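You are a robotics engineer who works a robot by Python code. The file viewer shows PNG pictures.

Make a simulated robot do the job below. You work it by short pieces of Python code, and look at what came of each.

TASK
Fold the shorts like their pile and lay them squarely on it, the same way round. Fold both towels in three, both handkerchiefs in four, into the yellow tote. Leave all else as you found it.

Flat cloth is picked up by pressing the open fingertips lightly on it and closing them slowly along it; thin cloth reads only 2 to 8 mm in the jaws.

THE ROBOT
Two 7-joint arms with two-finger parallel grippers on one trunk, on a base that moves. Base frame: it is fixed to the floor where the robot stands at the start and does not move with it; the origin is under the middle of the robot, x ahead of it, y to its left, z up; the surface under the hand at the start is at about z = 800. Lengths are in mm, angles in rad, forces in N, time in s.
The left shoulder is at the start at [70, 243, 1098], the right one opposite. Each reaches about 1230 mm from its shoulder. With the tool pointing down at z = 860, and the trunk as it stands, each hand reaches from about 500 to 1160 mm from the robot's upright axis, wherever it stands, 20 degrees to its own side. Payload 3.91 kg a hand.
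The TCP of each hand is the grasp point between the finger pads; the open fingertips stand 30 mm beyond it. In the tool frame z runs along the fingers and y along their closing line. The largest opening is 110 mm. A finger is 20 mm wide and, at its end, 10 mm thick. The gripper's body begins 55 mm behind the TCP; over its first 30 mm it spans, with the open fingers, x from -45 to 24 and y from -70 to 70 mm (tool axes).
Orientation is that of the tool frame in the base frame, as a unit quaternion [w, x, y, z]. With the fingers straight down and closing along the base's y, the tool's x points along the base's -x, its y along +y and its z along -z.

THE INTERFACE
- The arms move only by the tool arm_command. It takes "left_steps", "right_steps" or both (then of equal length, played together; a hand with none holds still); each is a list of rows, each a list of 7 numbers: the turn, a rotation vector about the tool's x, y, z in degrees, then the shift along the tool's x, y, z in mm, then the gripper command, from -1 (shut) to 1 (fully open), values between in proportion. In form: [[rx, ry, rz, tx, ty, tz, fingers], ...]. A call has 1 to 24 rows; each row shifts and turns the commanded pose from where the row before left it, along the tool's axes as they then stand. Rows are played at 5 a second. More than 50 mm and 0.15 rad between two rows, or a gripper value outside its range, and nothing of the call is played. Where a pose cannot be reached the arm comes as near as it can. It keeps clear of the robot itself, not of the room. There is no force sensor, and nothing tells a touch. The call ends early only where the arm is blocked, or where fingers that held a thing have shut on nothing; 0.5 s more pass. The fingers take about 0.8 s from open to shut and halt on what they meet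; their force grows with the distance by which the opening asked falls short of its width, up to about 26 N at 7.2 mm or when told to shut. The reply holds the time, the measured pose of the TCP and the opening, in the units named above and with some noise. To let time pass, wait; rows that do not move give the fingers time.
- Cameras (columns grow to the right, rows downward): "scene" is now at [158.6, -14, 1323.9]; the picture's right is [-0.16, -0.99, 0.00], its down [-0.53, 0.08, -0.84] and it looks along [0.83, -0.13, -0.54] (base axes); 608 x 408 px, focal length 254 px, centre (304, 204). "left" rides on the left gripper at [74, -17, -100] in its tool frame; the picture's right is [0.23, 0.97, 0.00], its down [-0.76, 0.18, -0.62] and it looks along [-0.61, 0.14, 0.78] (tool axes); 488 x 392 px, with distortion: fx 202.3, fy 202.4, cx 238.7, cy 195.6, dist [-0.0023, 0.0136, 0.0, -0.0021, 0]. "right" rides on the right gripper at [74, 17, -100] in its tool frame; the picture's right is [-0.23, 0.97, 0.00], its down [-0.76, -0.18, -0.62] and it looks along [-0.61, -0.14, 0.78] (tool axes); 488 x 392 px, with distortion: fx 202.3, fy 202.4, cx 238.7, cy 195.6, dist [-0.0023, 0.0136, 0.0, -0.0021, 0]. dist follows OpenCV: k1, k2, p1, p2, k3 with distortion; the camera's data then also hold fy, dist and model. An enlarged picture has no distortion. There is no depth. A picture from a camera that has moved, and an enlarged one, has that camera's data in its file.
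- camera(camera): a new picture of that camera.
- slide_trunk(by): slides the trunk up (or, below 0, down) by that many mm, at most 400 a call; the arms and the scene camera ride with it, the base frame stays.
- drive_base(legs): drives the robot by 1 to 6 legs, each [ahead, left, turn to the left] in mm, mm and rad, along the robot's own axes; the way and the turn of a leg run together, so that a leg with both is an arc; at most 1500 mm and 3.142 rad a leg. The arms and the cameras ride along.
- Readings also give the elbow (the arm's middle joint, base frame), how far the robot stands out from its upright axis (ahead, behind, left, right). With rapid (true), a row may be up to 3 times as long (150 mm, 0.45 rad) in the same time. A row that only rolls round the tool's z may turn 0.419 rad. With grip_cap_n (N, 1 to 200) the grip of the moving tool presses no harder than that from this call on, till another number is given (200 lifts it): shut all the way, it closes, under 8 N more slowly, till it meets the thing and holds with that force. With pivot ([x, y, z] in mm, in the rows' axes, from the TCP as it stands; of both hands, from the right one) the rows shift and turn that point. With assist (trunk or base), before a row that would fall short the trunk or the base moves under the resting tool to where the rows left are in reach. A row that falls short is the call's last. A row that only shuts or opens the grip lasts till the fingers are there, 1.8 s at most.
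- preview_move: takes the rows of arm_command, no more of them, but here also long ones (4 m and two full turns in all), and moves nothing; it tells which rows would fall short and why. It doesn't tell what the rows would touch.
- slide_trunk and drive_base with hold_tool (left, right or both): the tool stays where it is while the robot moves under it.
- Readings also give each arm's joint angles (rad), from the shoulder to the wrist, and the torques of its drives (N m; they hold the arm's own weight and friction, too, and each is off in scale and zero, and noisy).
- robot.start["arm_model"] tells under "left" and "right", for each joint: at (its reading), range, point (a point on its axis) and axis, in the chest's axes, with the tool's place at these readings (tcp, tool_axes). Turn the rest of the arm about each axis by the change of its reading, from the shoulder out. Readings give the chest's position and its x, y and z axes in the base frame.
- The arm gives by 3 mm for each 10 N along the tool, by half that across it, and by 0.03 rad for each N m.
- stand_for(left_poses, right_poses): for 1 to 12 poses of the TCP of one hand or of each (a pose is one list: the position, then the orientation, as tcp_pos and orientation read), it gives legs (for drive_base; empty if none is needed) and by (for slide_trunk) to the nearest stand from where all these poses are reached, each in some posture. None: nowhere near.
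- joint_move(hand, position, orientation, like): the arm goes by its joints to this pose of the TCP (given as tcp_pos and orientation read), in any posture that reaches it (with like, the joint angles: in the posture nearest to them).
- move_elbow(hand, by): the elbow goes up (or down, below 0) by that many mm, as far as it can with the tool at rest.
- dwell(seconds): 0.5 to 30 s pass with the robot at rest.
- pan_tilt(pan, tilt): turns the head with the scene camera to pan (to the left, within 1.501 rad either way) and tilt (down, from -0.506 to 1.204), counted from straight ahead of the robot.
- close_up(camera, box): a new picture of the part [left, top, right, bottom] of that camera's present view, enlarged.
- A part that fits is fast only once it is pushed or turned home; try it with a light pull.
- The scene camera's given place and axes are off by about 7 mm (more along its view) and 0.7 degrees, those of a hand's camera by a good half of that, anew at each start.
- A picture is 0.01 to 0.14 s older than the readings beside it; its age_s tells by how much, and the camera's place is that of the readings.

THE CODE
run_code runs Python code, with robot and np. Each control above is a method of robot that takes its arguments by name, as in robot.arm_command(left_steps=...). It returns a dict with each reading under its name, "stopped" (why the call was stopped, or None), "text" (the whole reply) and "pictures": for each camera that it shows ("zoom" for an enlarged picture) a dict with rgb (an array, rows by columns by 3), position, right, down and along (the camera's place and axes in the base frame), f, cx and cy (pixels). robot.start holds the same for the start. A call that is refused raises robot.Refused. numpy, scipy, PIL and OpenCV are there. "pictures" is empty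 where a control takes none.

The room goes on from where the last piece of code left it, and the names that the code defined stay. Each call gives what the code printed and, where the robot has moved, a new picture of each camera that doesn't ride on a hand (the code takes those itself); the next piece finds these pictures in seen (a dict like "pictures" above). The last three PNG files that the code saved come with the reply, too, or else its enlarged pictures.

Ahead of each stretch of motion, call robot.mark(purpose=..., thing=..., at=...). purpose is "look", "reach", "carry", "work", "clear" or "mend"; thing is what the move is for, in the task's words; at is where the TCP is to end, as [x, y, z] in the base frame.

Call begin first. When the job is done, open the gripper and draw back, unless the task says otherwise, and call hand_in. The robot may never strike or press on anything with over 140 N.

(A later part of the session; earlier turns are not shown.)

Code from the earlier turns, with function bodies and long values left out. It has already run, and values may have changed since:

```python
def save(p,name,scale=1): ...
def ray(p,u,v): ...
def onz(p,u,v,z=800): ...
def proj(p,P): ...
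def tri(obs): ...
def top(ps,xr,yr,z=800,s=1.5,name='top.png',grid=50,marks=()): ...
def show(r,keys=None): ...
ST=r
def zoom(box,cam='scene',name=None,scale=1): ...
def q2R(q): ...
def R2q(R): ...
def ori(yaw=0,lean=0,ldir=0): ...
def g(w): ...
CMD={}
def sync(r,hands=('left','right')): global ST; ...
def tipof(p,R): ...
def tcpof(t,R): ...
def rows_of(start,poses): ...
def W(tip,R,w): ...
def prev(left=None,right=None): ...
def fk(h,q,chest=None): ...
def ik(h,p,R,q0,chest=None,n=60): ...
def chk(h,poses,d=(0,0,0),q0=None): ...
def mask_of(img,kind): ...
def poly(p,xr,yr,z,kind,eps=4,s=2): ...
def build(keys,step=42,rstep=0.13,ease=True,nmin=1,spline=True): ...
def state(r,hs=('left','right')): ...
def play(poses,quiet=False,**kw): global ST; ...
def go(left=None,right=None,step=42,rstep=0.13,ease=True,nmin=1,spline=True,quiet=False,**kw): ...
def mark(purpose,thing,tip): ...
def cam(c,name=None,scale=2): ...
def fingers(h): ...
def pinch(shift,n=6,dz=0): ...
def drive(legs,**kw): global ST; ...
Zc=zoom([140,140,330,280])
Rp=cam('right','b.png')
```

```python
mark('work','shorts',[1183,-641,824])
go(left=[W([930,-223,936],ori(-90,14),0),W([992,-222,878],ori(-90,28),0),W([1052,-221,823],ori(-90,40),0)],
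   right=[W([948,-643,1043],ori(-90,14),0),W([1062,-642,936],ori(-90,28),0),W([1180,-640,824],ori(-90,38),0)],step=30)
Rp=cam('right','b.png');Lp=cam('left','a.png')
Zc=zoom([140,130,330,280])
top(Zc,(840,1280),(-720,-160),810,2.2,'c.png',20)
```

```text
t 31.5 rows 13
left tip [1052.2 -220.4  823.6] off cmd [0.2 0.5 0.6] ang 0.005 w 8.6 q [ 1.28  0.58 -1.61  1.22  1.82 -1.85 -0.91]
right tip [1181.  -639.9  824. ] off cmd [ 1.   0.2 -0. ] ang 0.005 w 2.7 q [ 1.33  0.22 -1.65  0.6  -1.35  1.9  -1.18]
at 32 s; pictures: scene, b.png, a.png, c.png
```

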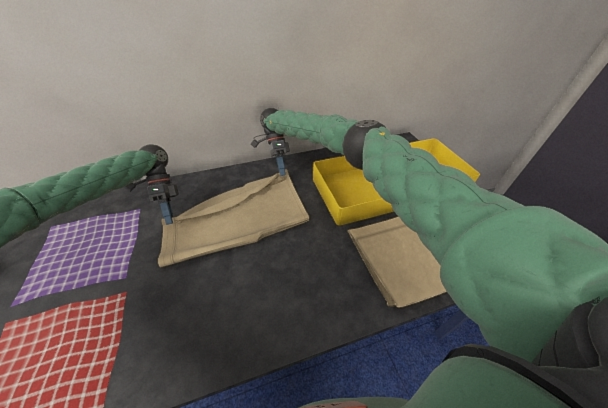

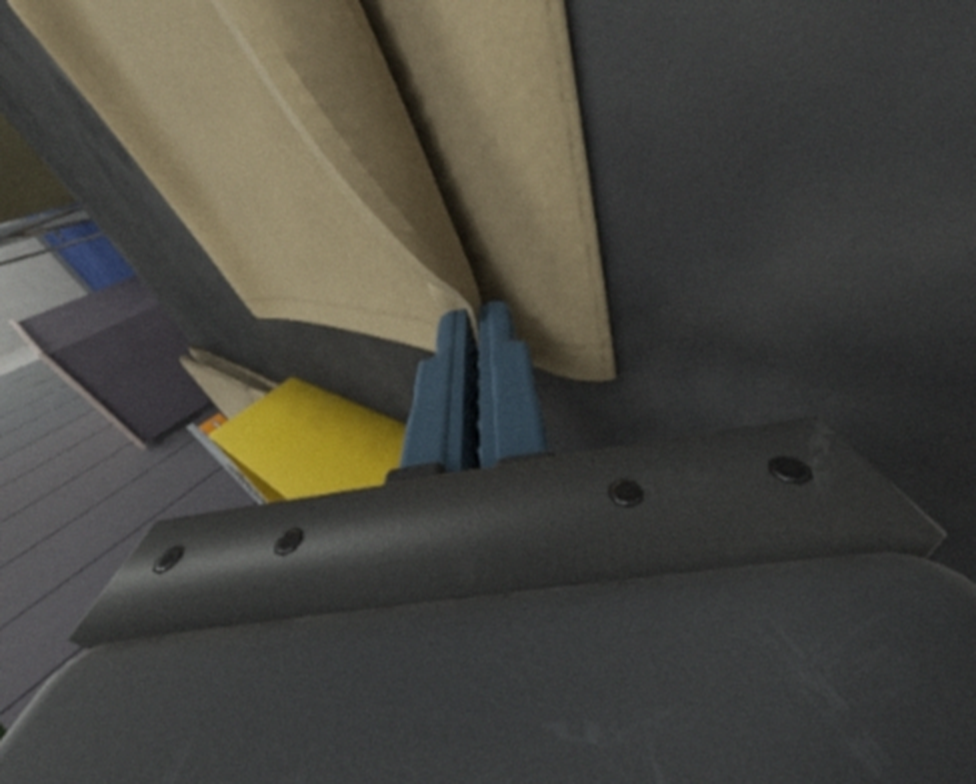

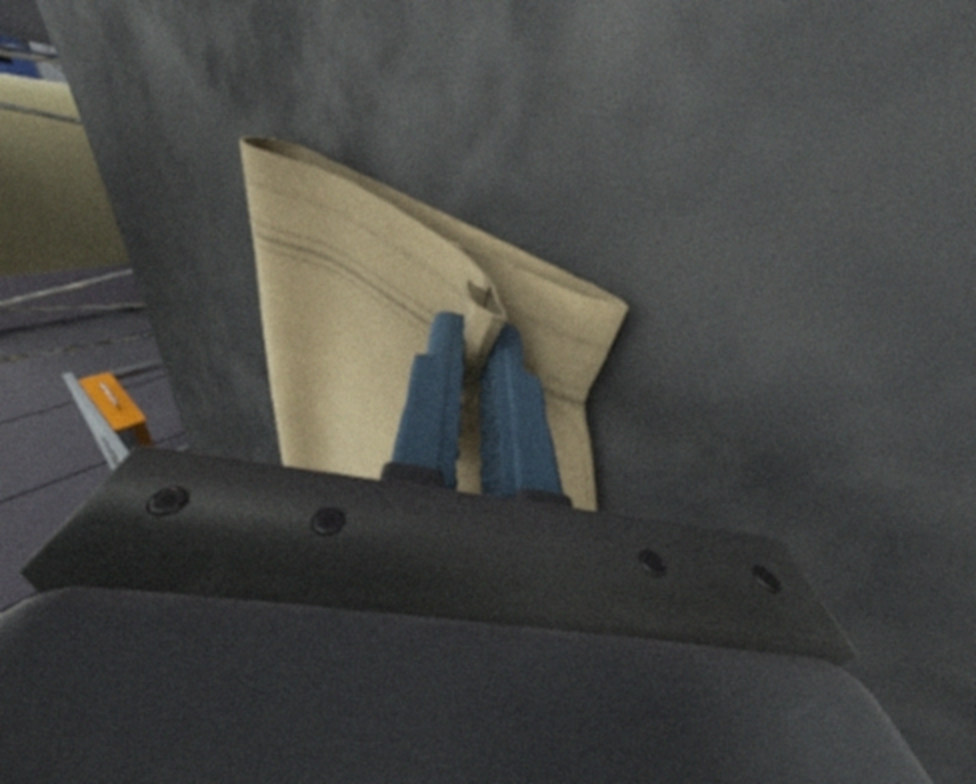

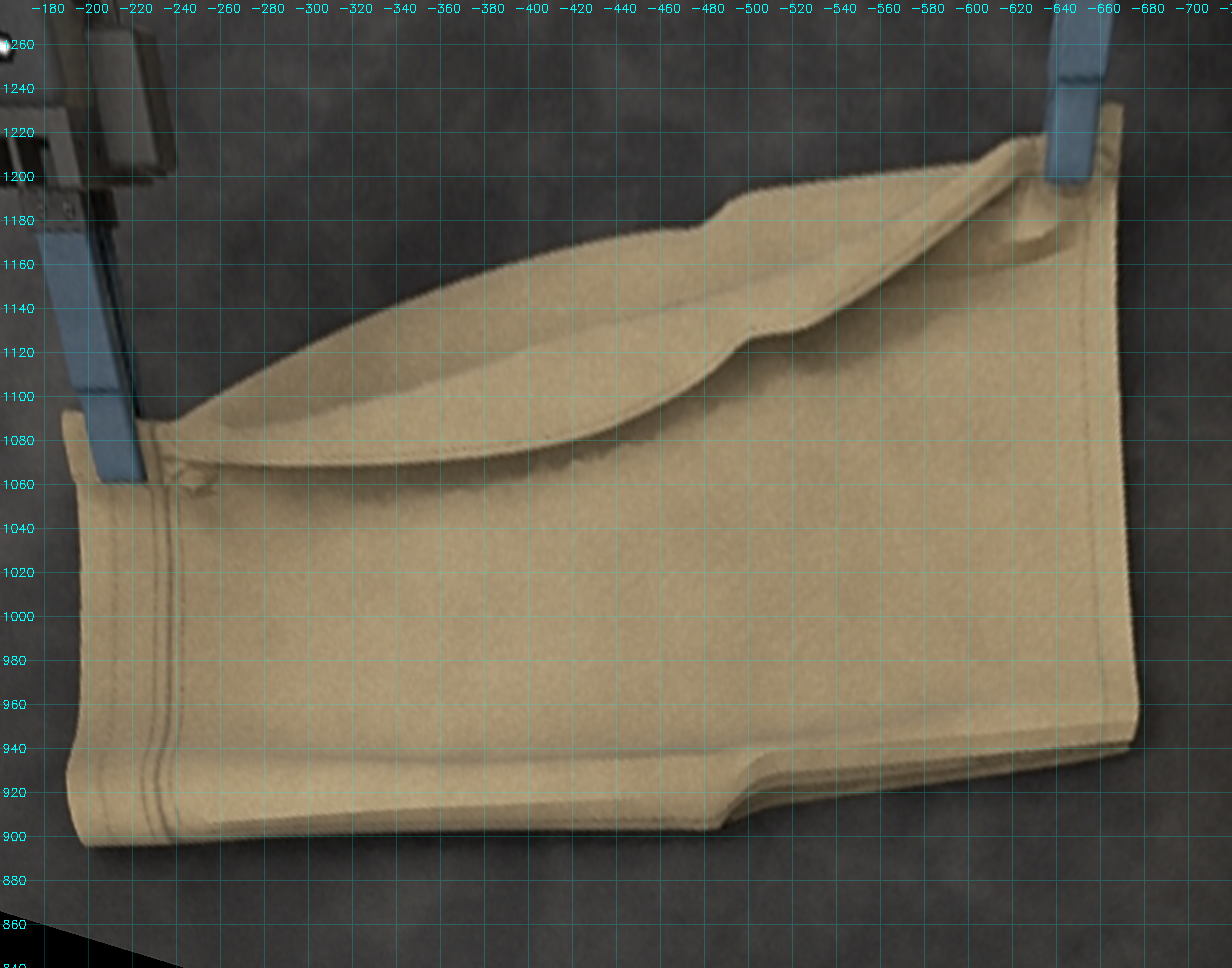

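```python
def release(hs,w=34,n=3):
    return play({h:[(CMD[h][0],CMD[h][1],w)]*n for h in hs},quiet=True)
mark('clear','shorts',[1190,-630,920])
release(['left','right'],32,3)
go(left=[W([1072,-221,850],ori(-90,32),40),W([1040,-230,930],ori(-60,10),50)],
   right=[W([1200,-640,852],ori(-90,28),40),W([1190,-630,930],ori(-60,8),50)],step=30)
Zc=zoom([140,130,330,280])
top(Zc,(840,1280),(-720,-160),810,2.2,'c.png',20)
```

```text
t 35.5 rows 7
left tip [1040.3 -229.8  930.7] off cmd [0.2 0.3 0.8] ang 0.004 w 50.4 q [ 1.42  0.79 -1.58  1.68  1.58 -1.56 -0.15]
right tip [1191.7 -630.   929.6] off cmd [ 1.6  0.1 -0.4] ang 0.006 w 50.2 q [ 1.46  0.5  -1.62  1.23 -1.54  1.54 -1.37]
at 35 s; pictures: scene, c.png
```

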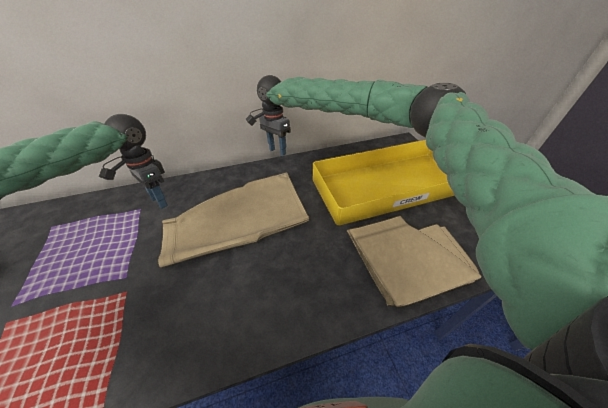

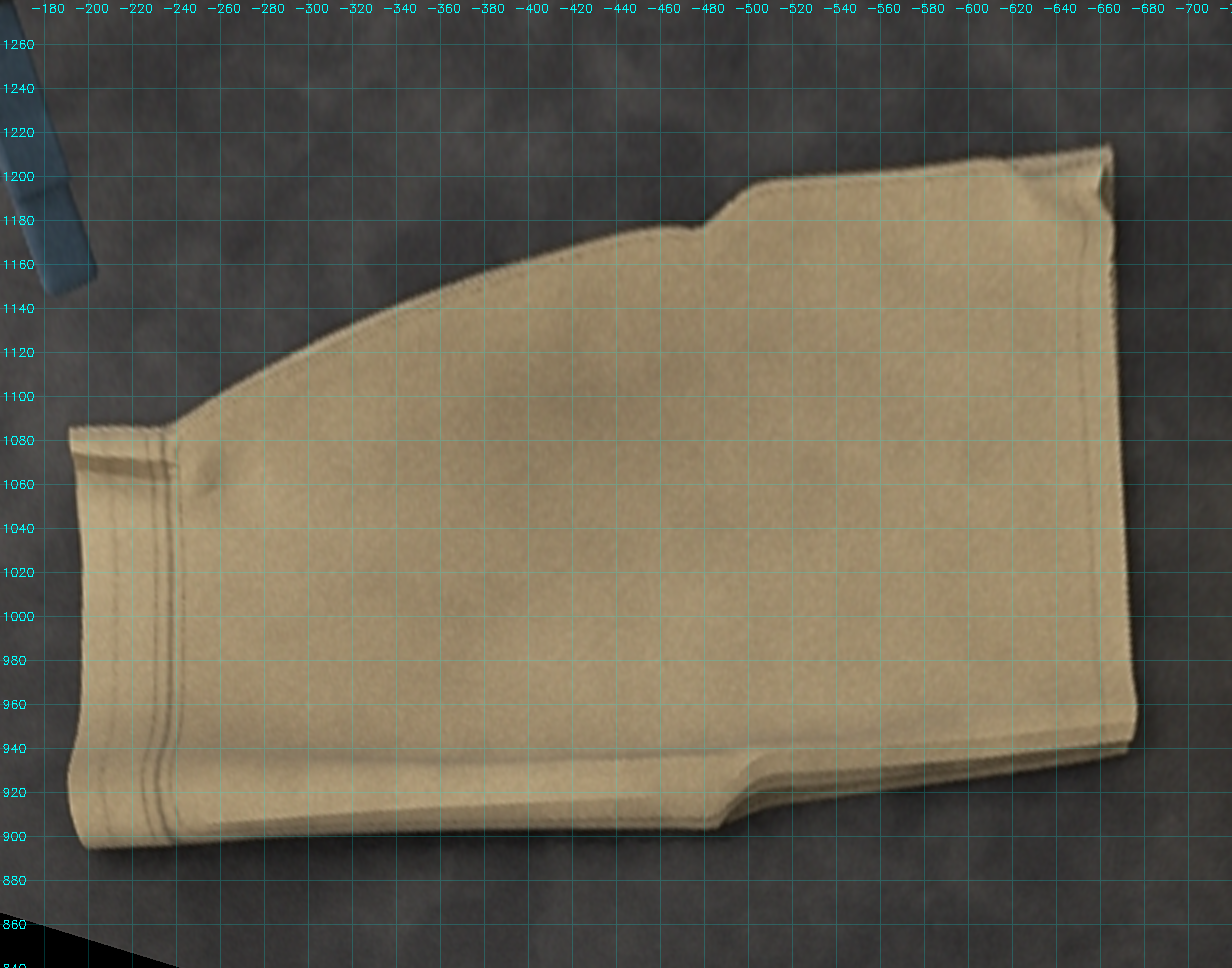

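```python
mark('reach','shorts',[1145,-462,800])
go(left=[W([960,-440,880],ori(-5),76),W([945,-467,835],ori(1),76)],
   right=[W([1150,-480,880],ori(-5),76),W([1145,-462,835],ori(1),76)],step=36,quiet=True)
go(left=[W([945,-467,800],ori(1),76)],right=[W([1145,-462,800],ori(1),76)],step=12)
Rp=cam('right','b.png');Lp=cam('left','a.png')
Zb=zoom([140,130,330,280])
top(Zb,(840,1280),(-720,-160),810,2.2,'c.png',20)
```

```text
t 39.1 rows 3
left tip [ 946.  -467.3  804.3] off cmd [ 0.9 -0.2  4.3] ang 0.006 w 76.3 q [ 1.25  0.5  -1.66  1.81  1.23 -1.41  1.37]
right tip [1146.1 -461.4  803.9] off cmd [1.  0.5 3.9] ang 0.006 w 76.1 q [ 1.36  0.32 -1.7   1.28 -1.72  1.31 -2.17]
at 39 s; pictures: scene, b.png, a.png, c.png
```

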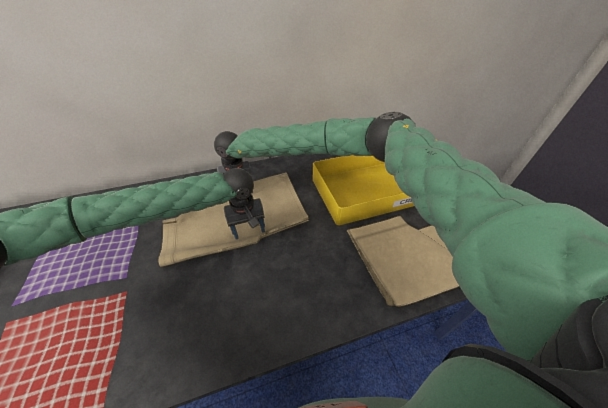

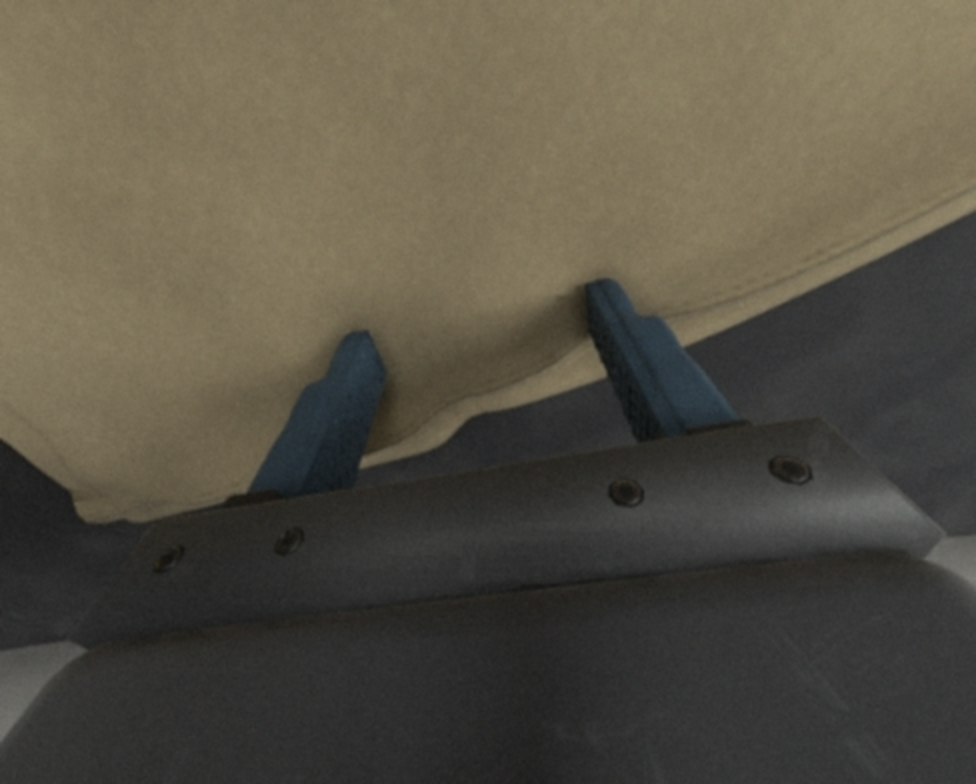

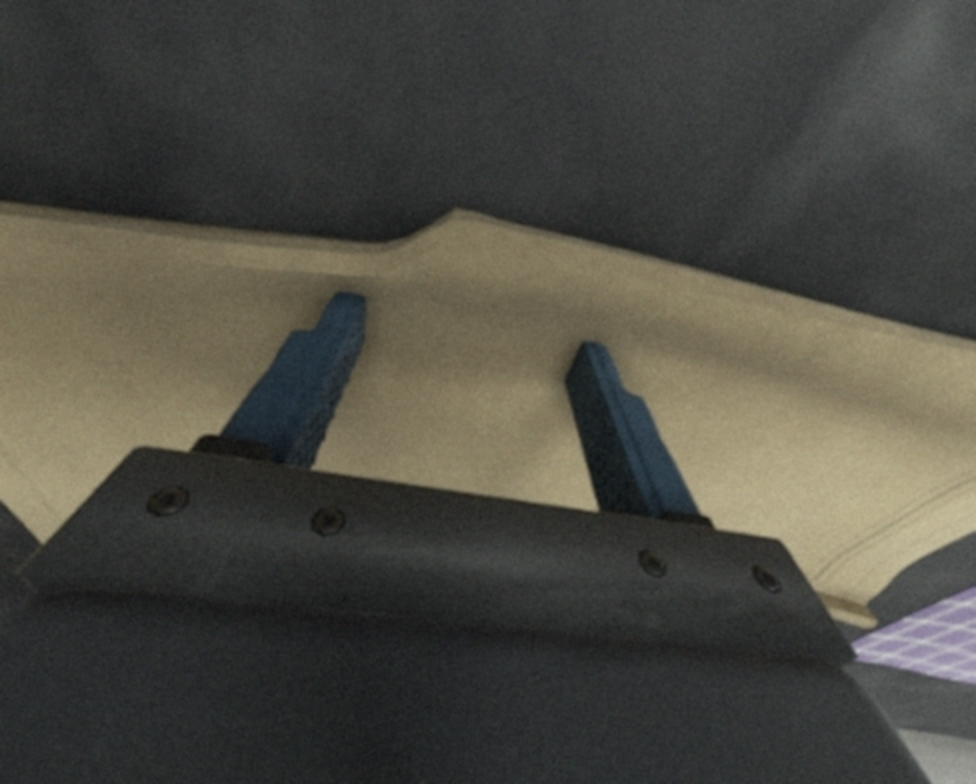

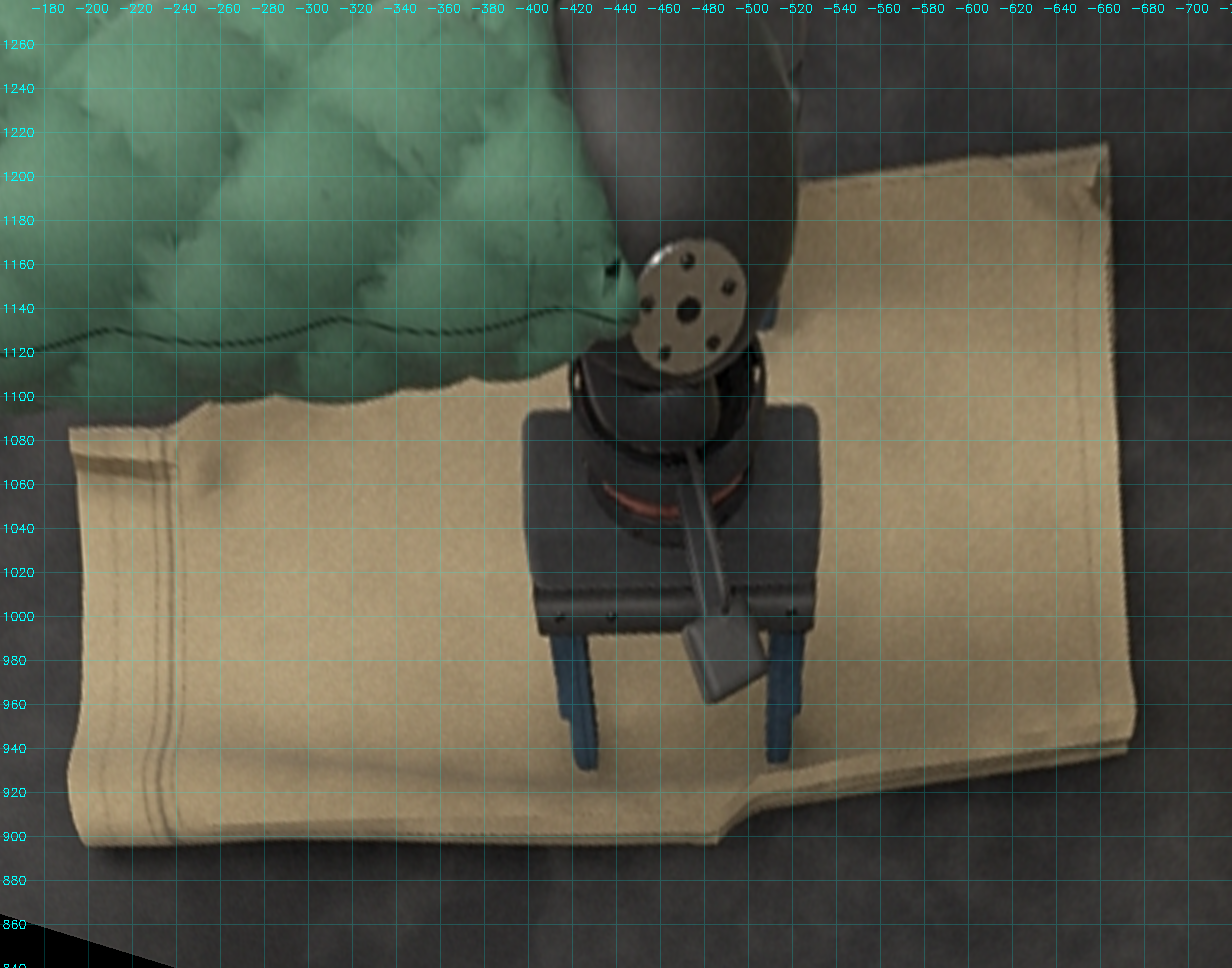

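```python
mark('work','shorts',[1145,-462,800])
play({h:[(CMD[h][0],CMD[h][1],w) for w in (69,62,55,48)] for h in ('left','right')})
Rp=cam('right','b.png');Lp=cam('left','a.png')
Zb=zoom([140,130,330,280])
top(Zb,(840,1280),(-720,-160),810,2.2,'c.png',20)
```

```text
t 40.3 rows 4
left tip [ 946.6 -467.3  804.1] off cmd [ 1.5 -0.3  4.1] ang 0.002 w 46.6 q [ 1.25  0.5  -1.65  1.81  1.23 -1.41  1.37]
right tip [1146.6 -461.3  803.9] off cmd [1.4 0.6 3.9] ang 0.009 w 46.4 q [ 1.36  0.32 -1.7   1.28 -1.72  1.31 -2.18]
at 40 s; pictures: scene, b.png, a.png, c.png
```

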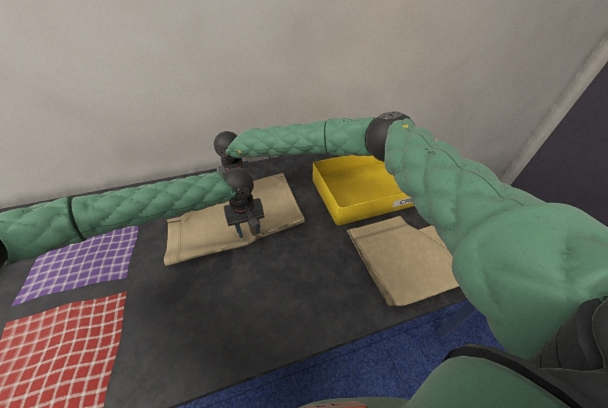

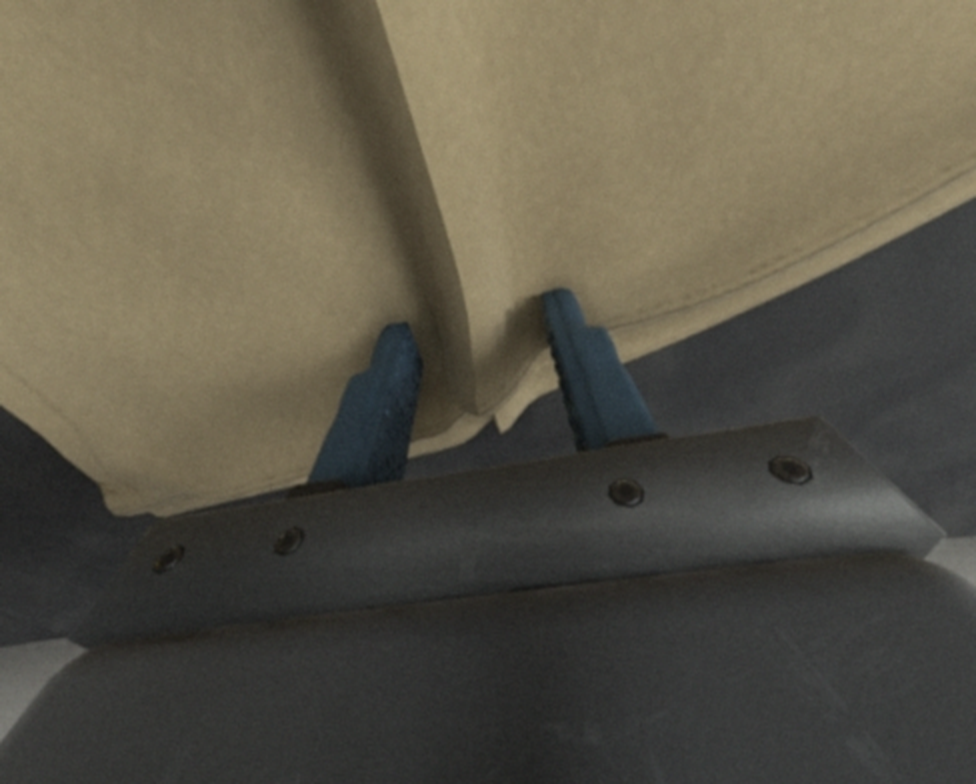

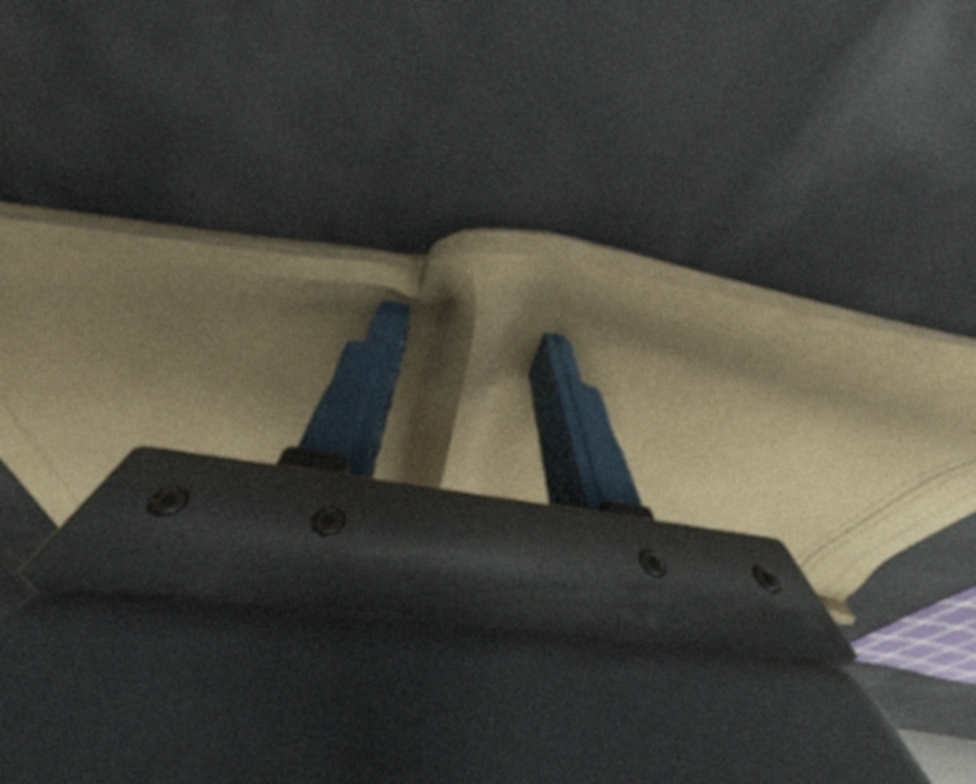

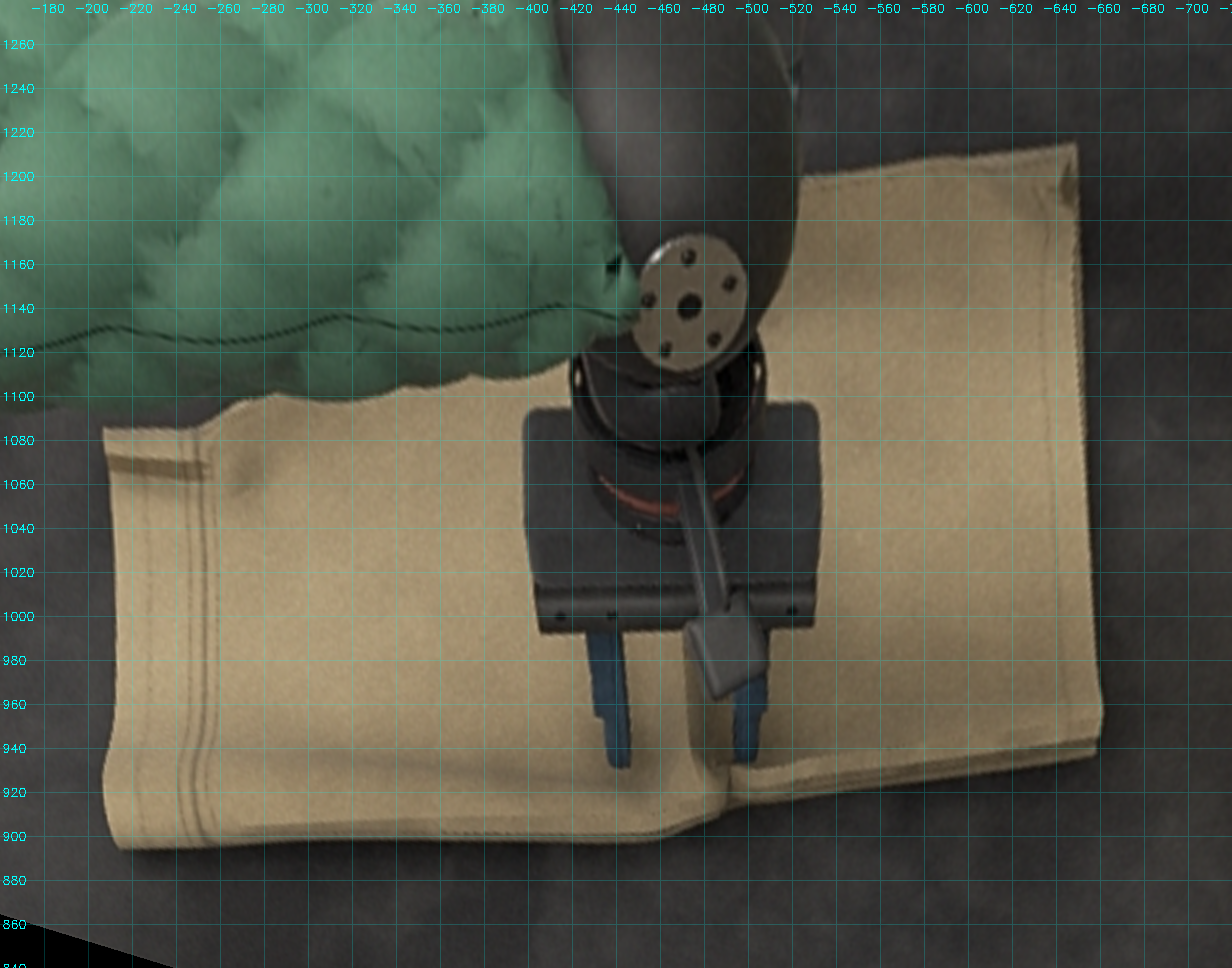

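```python
play({h:[(CMD[h][0],CMD[h][1],w) for w in (40,32,24,16,0,0)] for h in ('left','right')})
mark('carry','shorts',[1145,-462,1060])
go(left=[W([945,-467,1060],ori(1),0)],right=[W([1145,-462,1060],ori(1),0)],step=28)
Rp=cam('right','b.png');Lp=cam('left','a.png')
Zb=zoom([140,60,360,290],name='c.png',scale=1.8)
```

```text
STOPPED stopped in row 4 (left hand): the held thing left the tool; the commanded pose is now the measured one
clock: 42.8
left_tcp_pos: [946.6, -467.4, 835.5]
left_orientation: [0.0, -0.007, 1.0, -0.001]
left_gripper_width: 13.9
left_joint angles: [1.255, 0.499, -1.649, 1.813, 1.234, -1.415, 1.367]
left_joint torques: [39.36, 0.29, 12.63, -0.19, -0.15, 0.26, -0.25]
left_elbow: [794.0, 5.0, 1121.0]
right_tcp_pos: [1146.9, -461.2, 835.8]
right_orientation: [0.0, -0.012, 1.0, 0.001]
right_gripper_width: 16.7
right_joint angles: [1.36, 0.325, -1.7, 1.279, -1.719, 1.319, -2.18]
right_joint torques: [51.31, -0.93, 16.43, 4.25, -0.23, 0.37, 0.61]
right_elbow: [838.0, -844.0, 1161.0]
left joints allow a turn about the tool's z of: [4.363, -1.745]
right joints allow a turn about the tool's z of: [5.236, -0.698]
trunk travel left (down, up): [-722.0, 218.0]
robot x, y, heading: [258.0, -466.7, 0.003]
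stands out: [950.0, 270.0, 550.0, 470.0]
chest position: [270.3, -462.9, 1275.4]
chest axes: [[0.9999, -0.0007, -0.0108], [0.0007, 1.0, -0.0004], [0.0108, 0.0004, 0.9999]]
head pan, tilt: [-0.3, 0.798]
stopped in row 4 (left hand): the held thing left the tool; the commanded pose is now the measured one
left tip [ 946.6 -467.5  805.5] off cmd [ 1.6 -0.4  5.5] ang 0.004 w 13.9 q [ 1.25  0.5  -1.65  1.81  1.23 -1.42  1.37]
right tip [1146.9 -461.1  805.8] off cmd [1.9 0.8 5.8] ang 0.007 w 16.7 q [ 1.36  0.32 -1.7   1.28 -1.72  1.32 -2.18]
Traceback (most recent call last):
  File "code24", line 2, in <module>
    play({h:[(CMD[h][0],CMD[h][1],w) for w in (40,32,24,16,0,0)] for h in ('left','right')})
    ~~~~^^^^^^^^^^^^^^^^^^^^^^^^^^^^^^^^^^^^^^^^^^^^^^^^^^^^^^^^^^^^^^^^^^^^^^^^^^^^^^^^^^^^
  File "code11", line 35, in play
    print('STOPPED',r['stopped']); print(r['text']); state(r,hs); sync(r,hs); raise RuntimeError('stopped')
                                                                              ^^^^^^^^^^^^^^^^^^^^^^^^^^^^^
RuntimeError: stopped
at 43 s; pictures: scene
```

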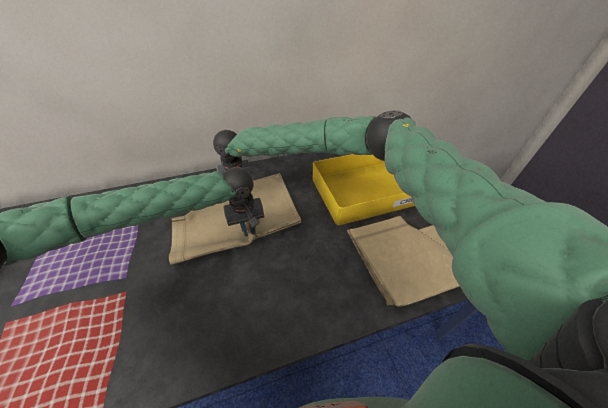

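```python
Rp=cam('right','b.png');Lp=cam('left','a.png')
play({h:[(CMD[h][0]+[0,0,-2],CMD[h][1],0)]*3 for h in ('left','right')})
Rp=cam('right','c.png')
```

```text
t 44.2 rows 3
left tip [ 946.6 -467.5  805.1] off cmd [-0.2 -0.2  1.6] ang 0.01 w 9.4 q [ 1.25  0.5  -1.65  1.81  1.22 -1.42  1.37]
right tip [1146.9 -460.7  806.3] off cmd [0.  0.3 2.5] ang 0.004 w 9.5 q [ 1.36  0.32 -1.7   1.28 -1.72  1.32 -2.18]
at 44 s; pictures: scene, b.png, a.png, c.png
```

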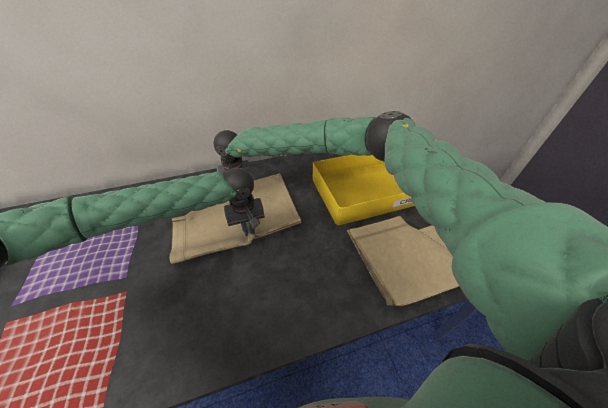

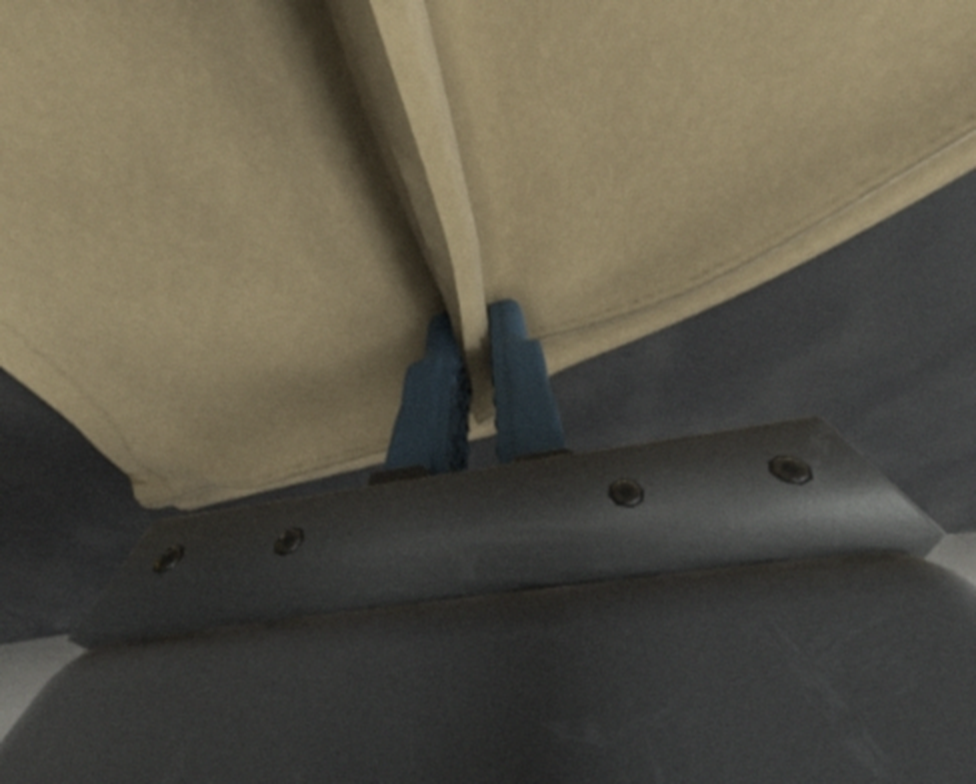

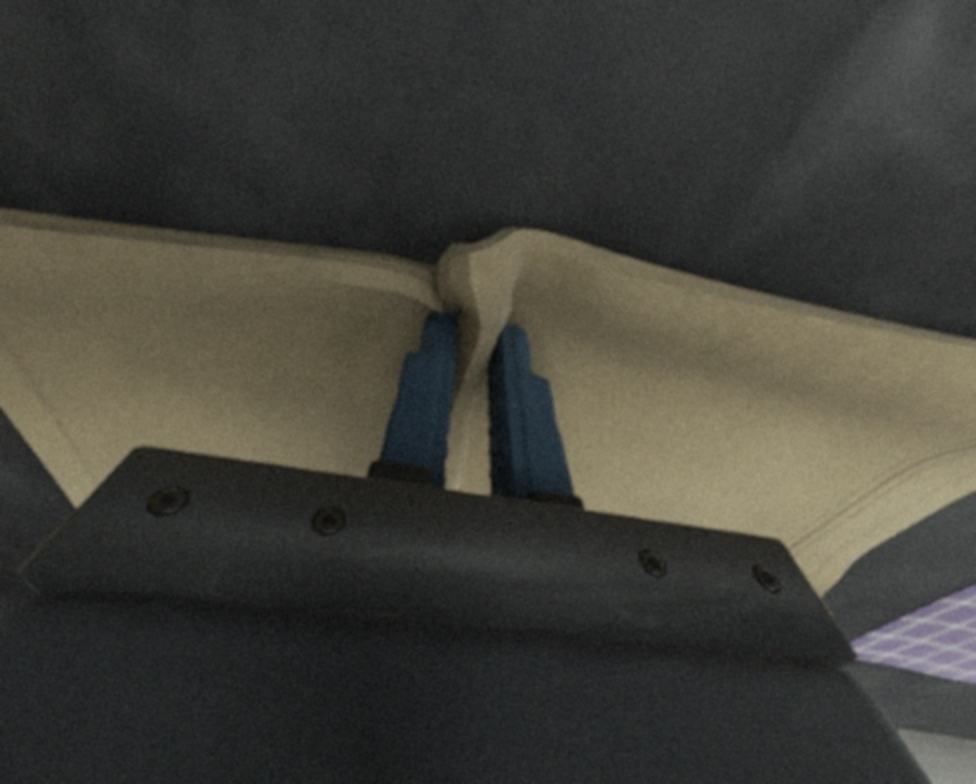

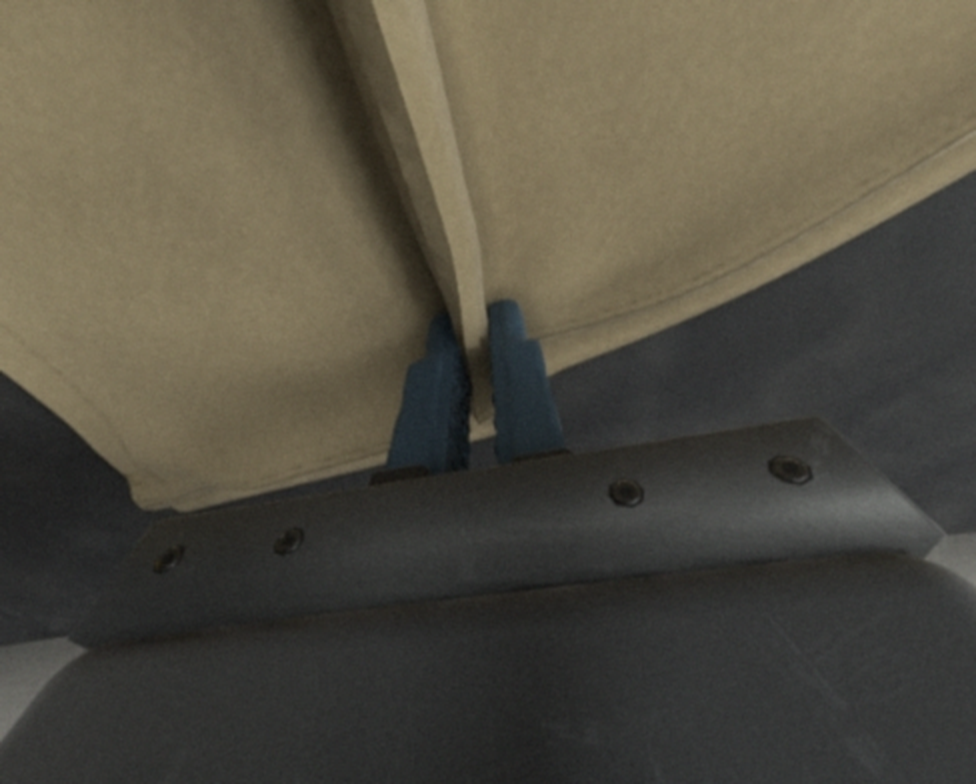

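```python
mark('carry','shorts',[1146,-461,900])
go(left=[W([946,-467,900],ori(1),0)],right=[W([1147,-461,900],ori(1),0)],step=24)
Rp=cam('right','b.png');Lp=cam('left','a.png')
Zb=zoom([160,130,330,280],name='c.png',scale=1.8)
```

```text
t 46.2 rows 5
left tip [ 946.2 -466.5  899.1] off cmd [ 0.   0.5 -0.9] ang 0.006 w 8.1 q [ 1.34  0.52 -1.59  1.89  1.32 -1.51  1.4 ]
right tip [1146.3 -460.8  899. ] off cmd [-0.9  0.2 -1. ] ang 0.007 w 8.6 q [ 1.45  0.36 -1.66  1.36 -1.67  1.41 -2.14]
at 46 s; pictures: scene, b.png, a.png, c.png
```

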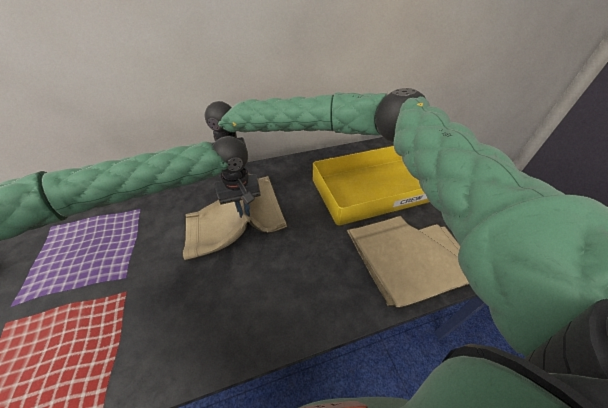

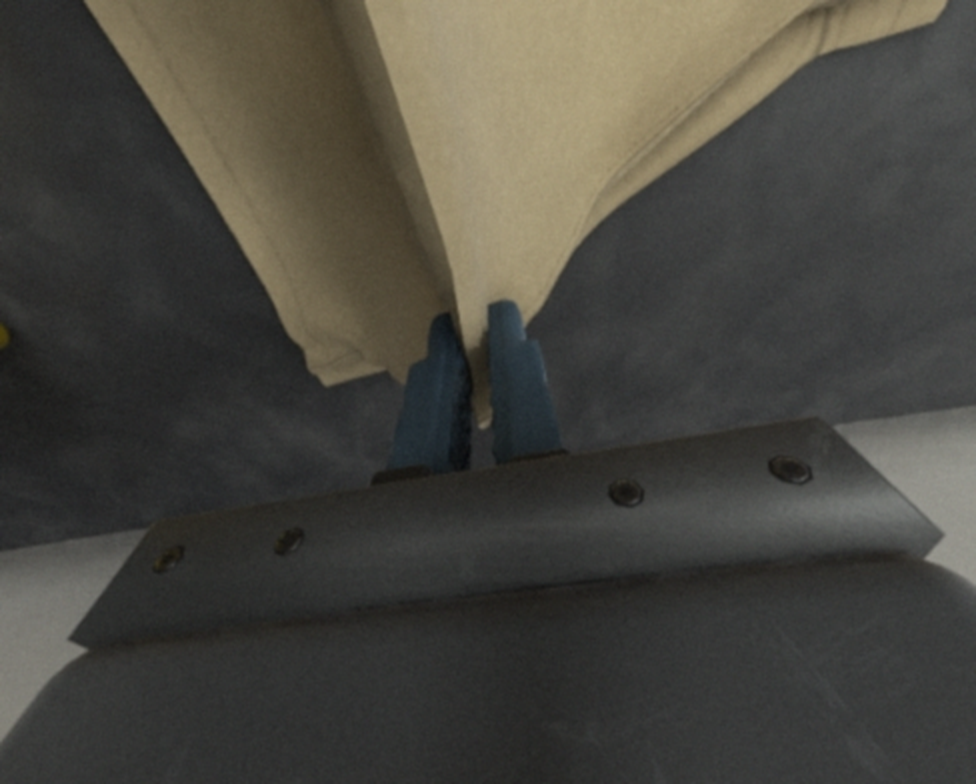

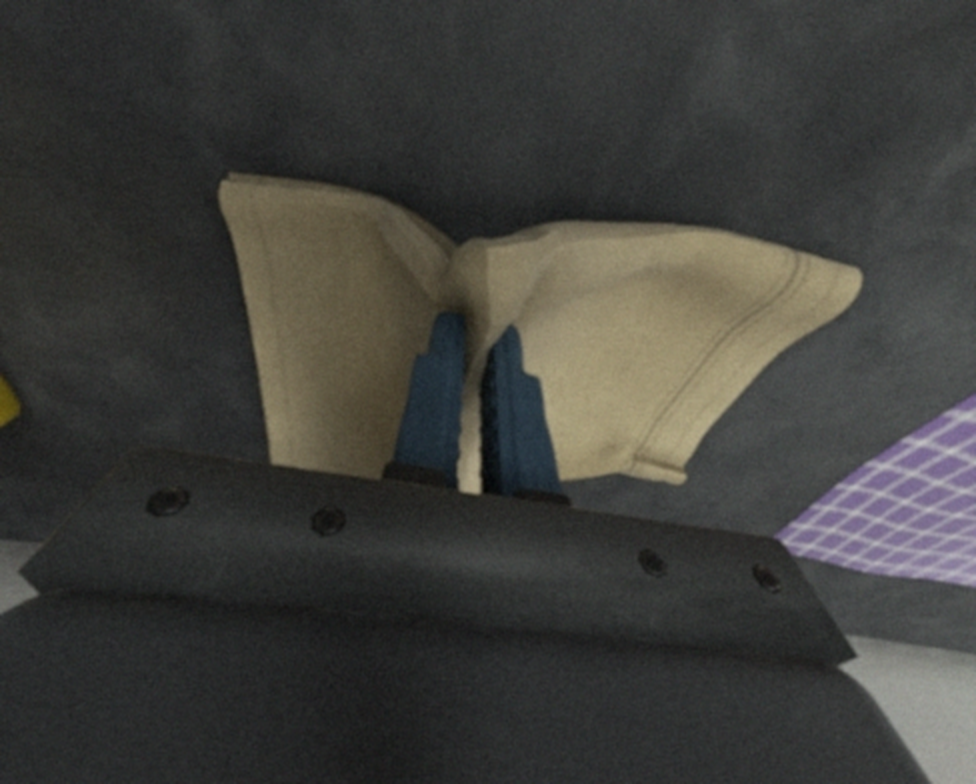

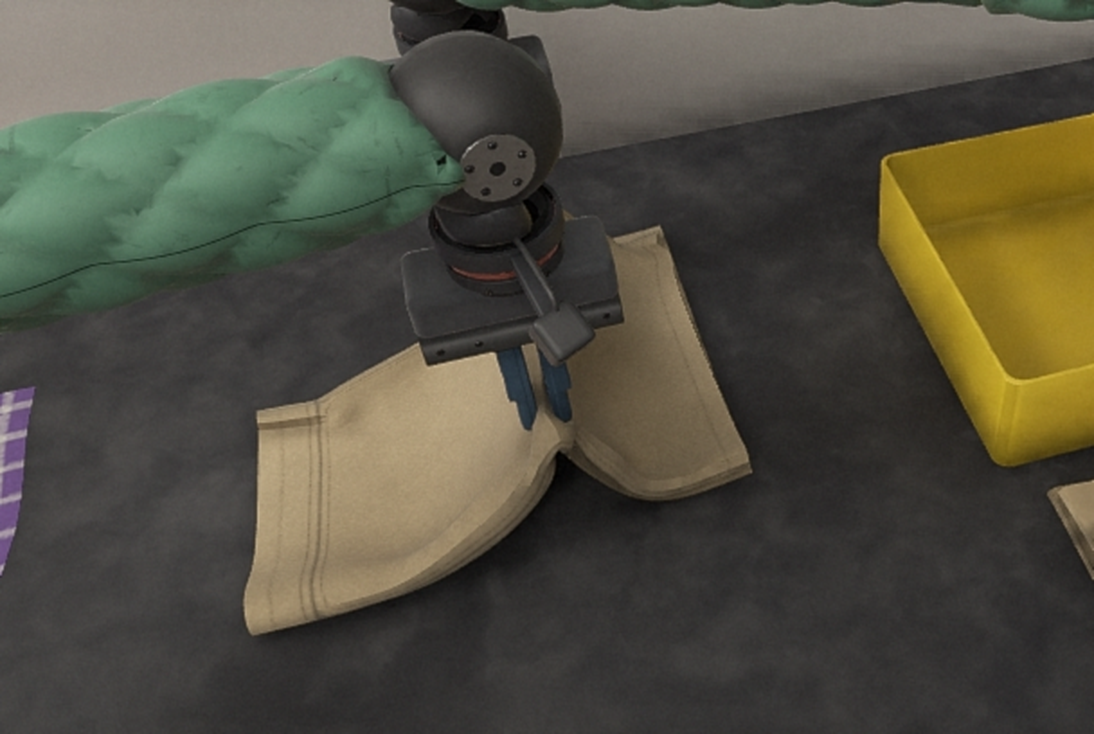

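```python
def pair(c,ang,half=100.3,lean=0,ldir=0,yaw0=1.0,a0=1.7):
    a=np.radians(a0+ang); d=np.array([np.cos(a),np.sin(a),0])*half; R=ori(yaw0+ang,lean,ldir)
    return W(np.array(c)-d,R,0),W(np.array(c)+d,R,0)
ks=[pair([1047,-464,1030],0),pair([1055,-464,1085],-22),pair([1065,-464,1120],-46),pair([1075,-464,1140],-69),pair([1080,-464,1148],-91.5)]
prev([k[0] for k in ks],[k[1] for k in ks])
mark('carry','shorts',[850,-1025,1148])
go(left=[k[0] for k in ks],right=[k[1] for k in ks],step=32,rstep=0.12)
Zb=zoom([140,40,360,290],name='c.png',scale=1.8)
```

```text
every row is in reach
t 51.0 rows 18
left tip [1078.2 -362.4 1146.9] off cmd [-1.4  1.4 -1.1] ang 0.007 w 7.7 q [ 1.58  0.6  -1.4   1.66  1.59 -1.74 -0.5 ]
right tip [1078.9 -563.5 1146.4] off cmd [-1.6  0.6 -1.6] ang 0.006 w 8.1 q [ 1.7   0.6  -1.56  1.66 -1.47  1.64 -0.5 ]
at 52 s; pictures: scene, c.png
```

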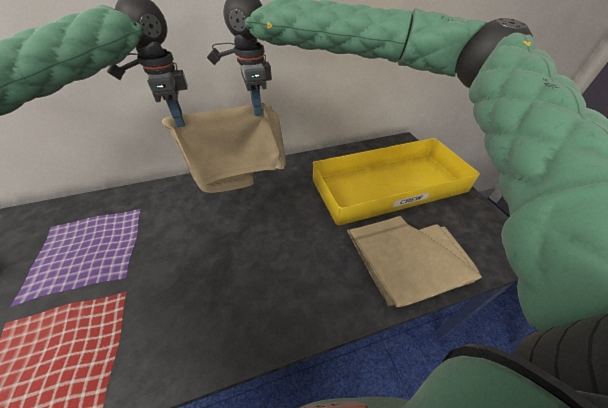

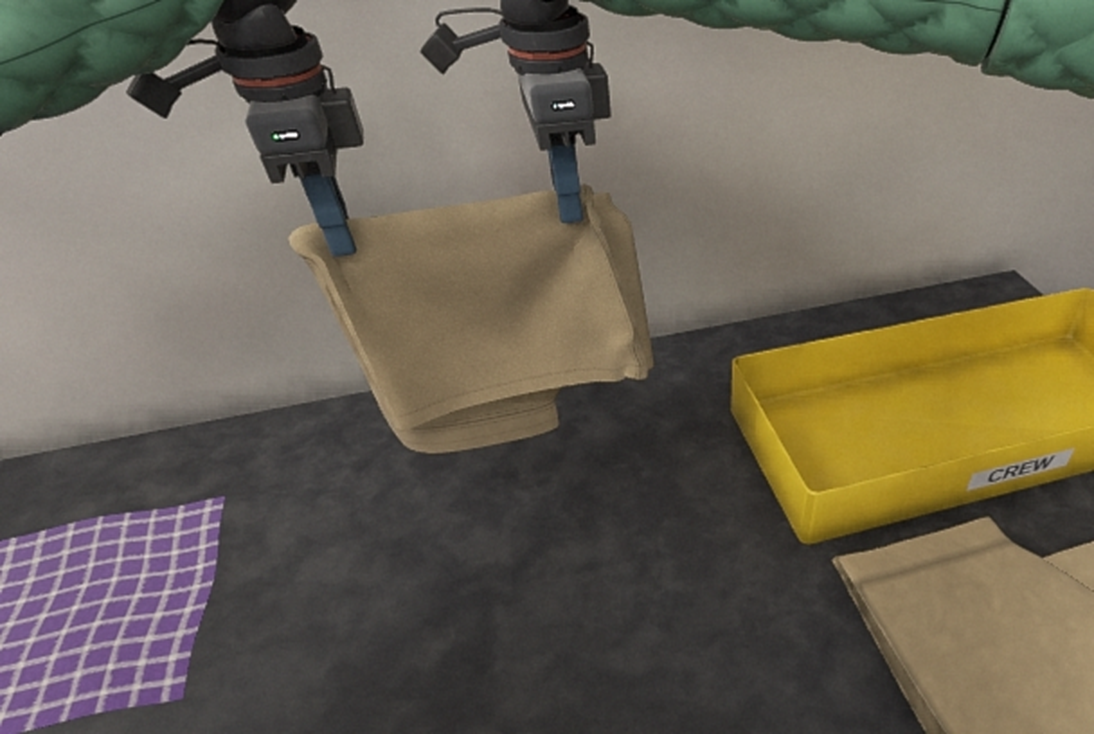

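```python
def onx(p,u,v,x):
    o,d=ray(p,u,v); return o+d*(x-o[0])/d[0]
for uv in [(420,452),(558,428),(400,428),(640,378),(290,240),(625,215)]: print(np.round(onx(Zb,uv[0]/1.8,uv[1]/1.8,1082)))
drive([[-228,-468,0]])
r=robot.pan_tilt(pan=0,tilt=0.8); sync(r); state(r)
S2=cam('scene')
Zb=zoom([190,20,420,300],name='c.png',scale=1.8)
Rp=cam('right','b.png');Lp=cam('left','a.png')
```

```text
[1082. -361.  891.]
[1082. -517.  886.]
[1082. -350.  931.]
[1082. -620.  937.]
[1082. -323. 1157.]
[1082. -618. 1137.]
drive None [27.7, -937.2, -0.004] t 56.5
left tip [ 848.8 -838.  1147.4] off cmd [0. 0. 0.] ang 0.0 w 7.7 q [ 1.59  0.6  -1.4   1.66  1.59 -1.74 -0.51]
right tip [  849.  -1039.2  1146.7] off cmd [0. 0. 0.] ang 0.0 w 8.1 q [ 1.7   0.6  -1.56  1.66 -1.47  1.64 -0.5 ]
left tip [ 848.9 -837.  1146.7] off cmd [0. 0. 0.] ang 0.0 w 7.7 q [ 1.59  0.6  -1.4   1.66  1.59 -1.74 -0.51]
right tip [  849.6 -1038.1  1146.3] off cmd [0. 0. 0.] ang 0.0 w 8.1 q [ 1.7   0.6  -1.56  1.66 -1.47  1.64 -0.5 ]
at 59 s; pictures: scene, c.png, b.png, a.png
```

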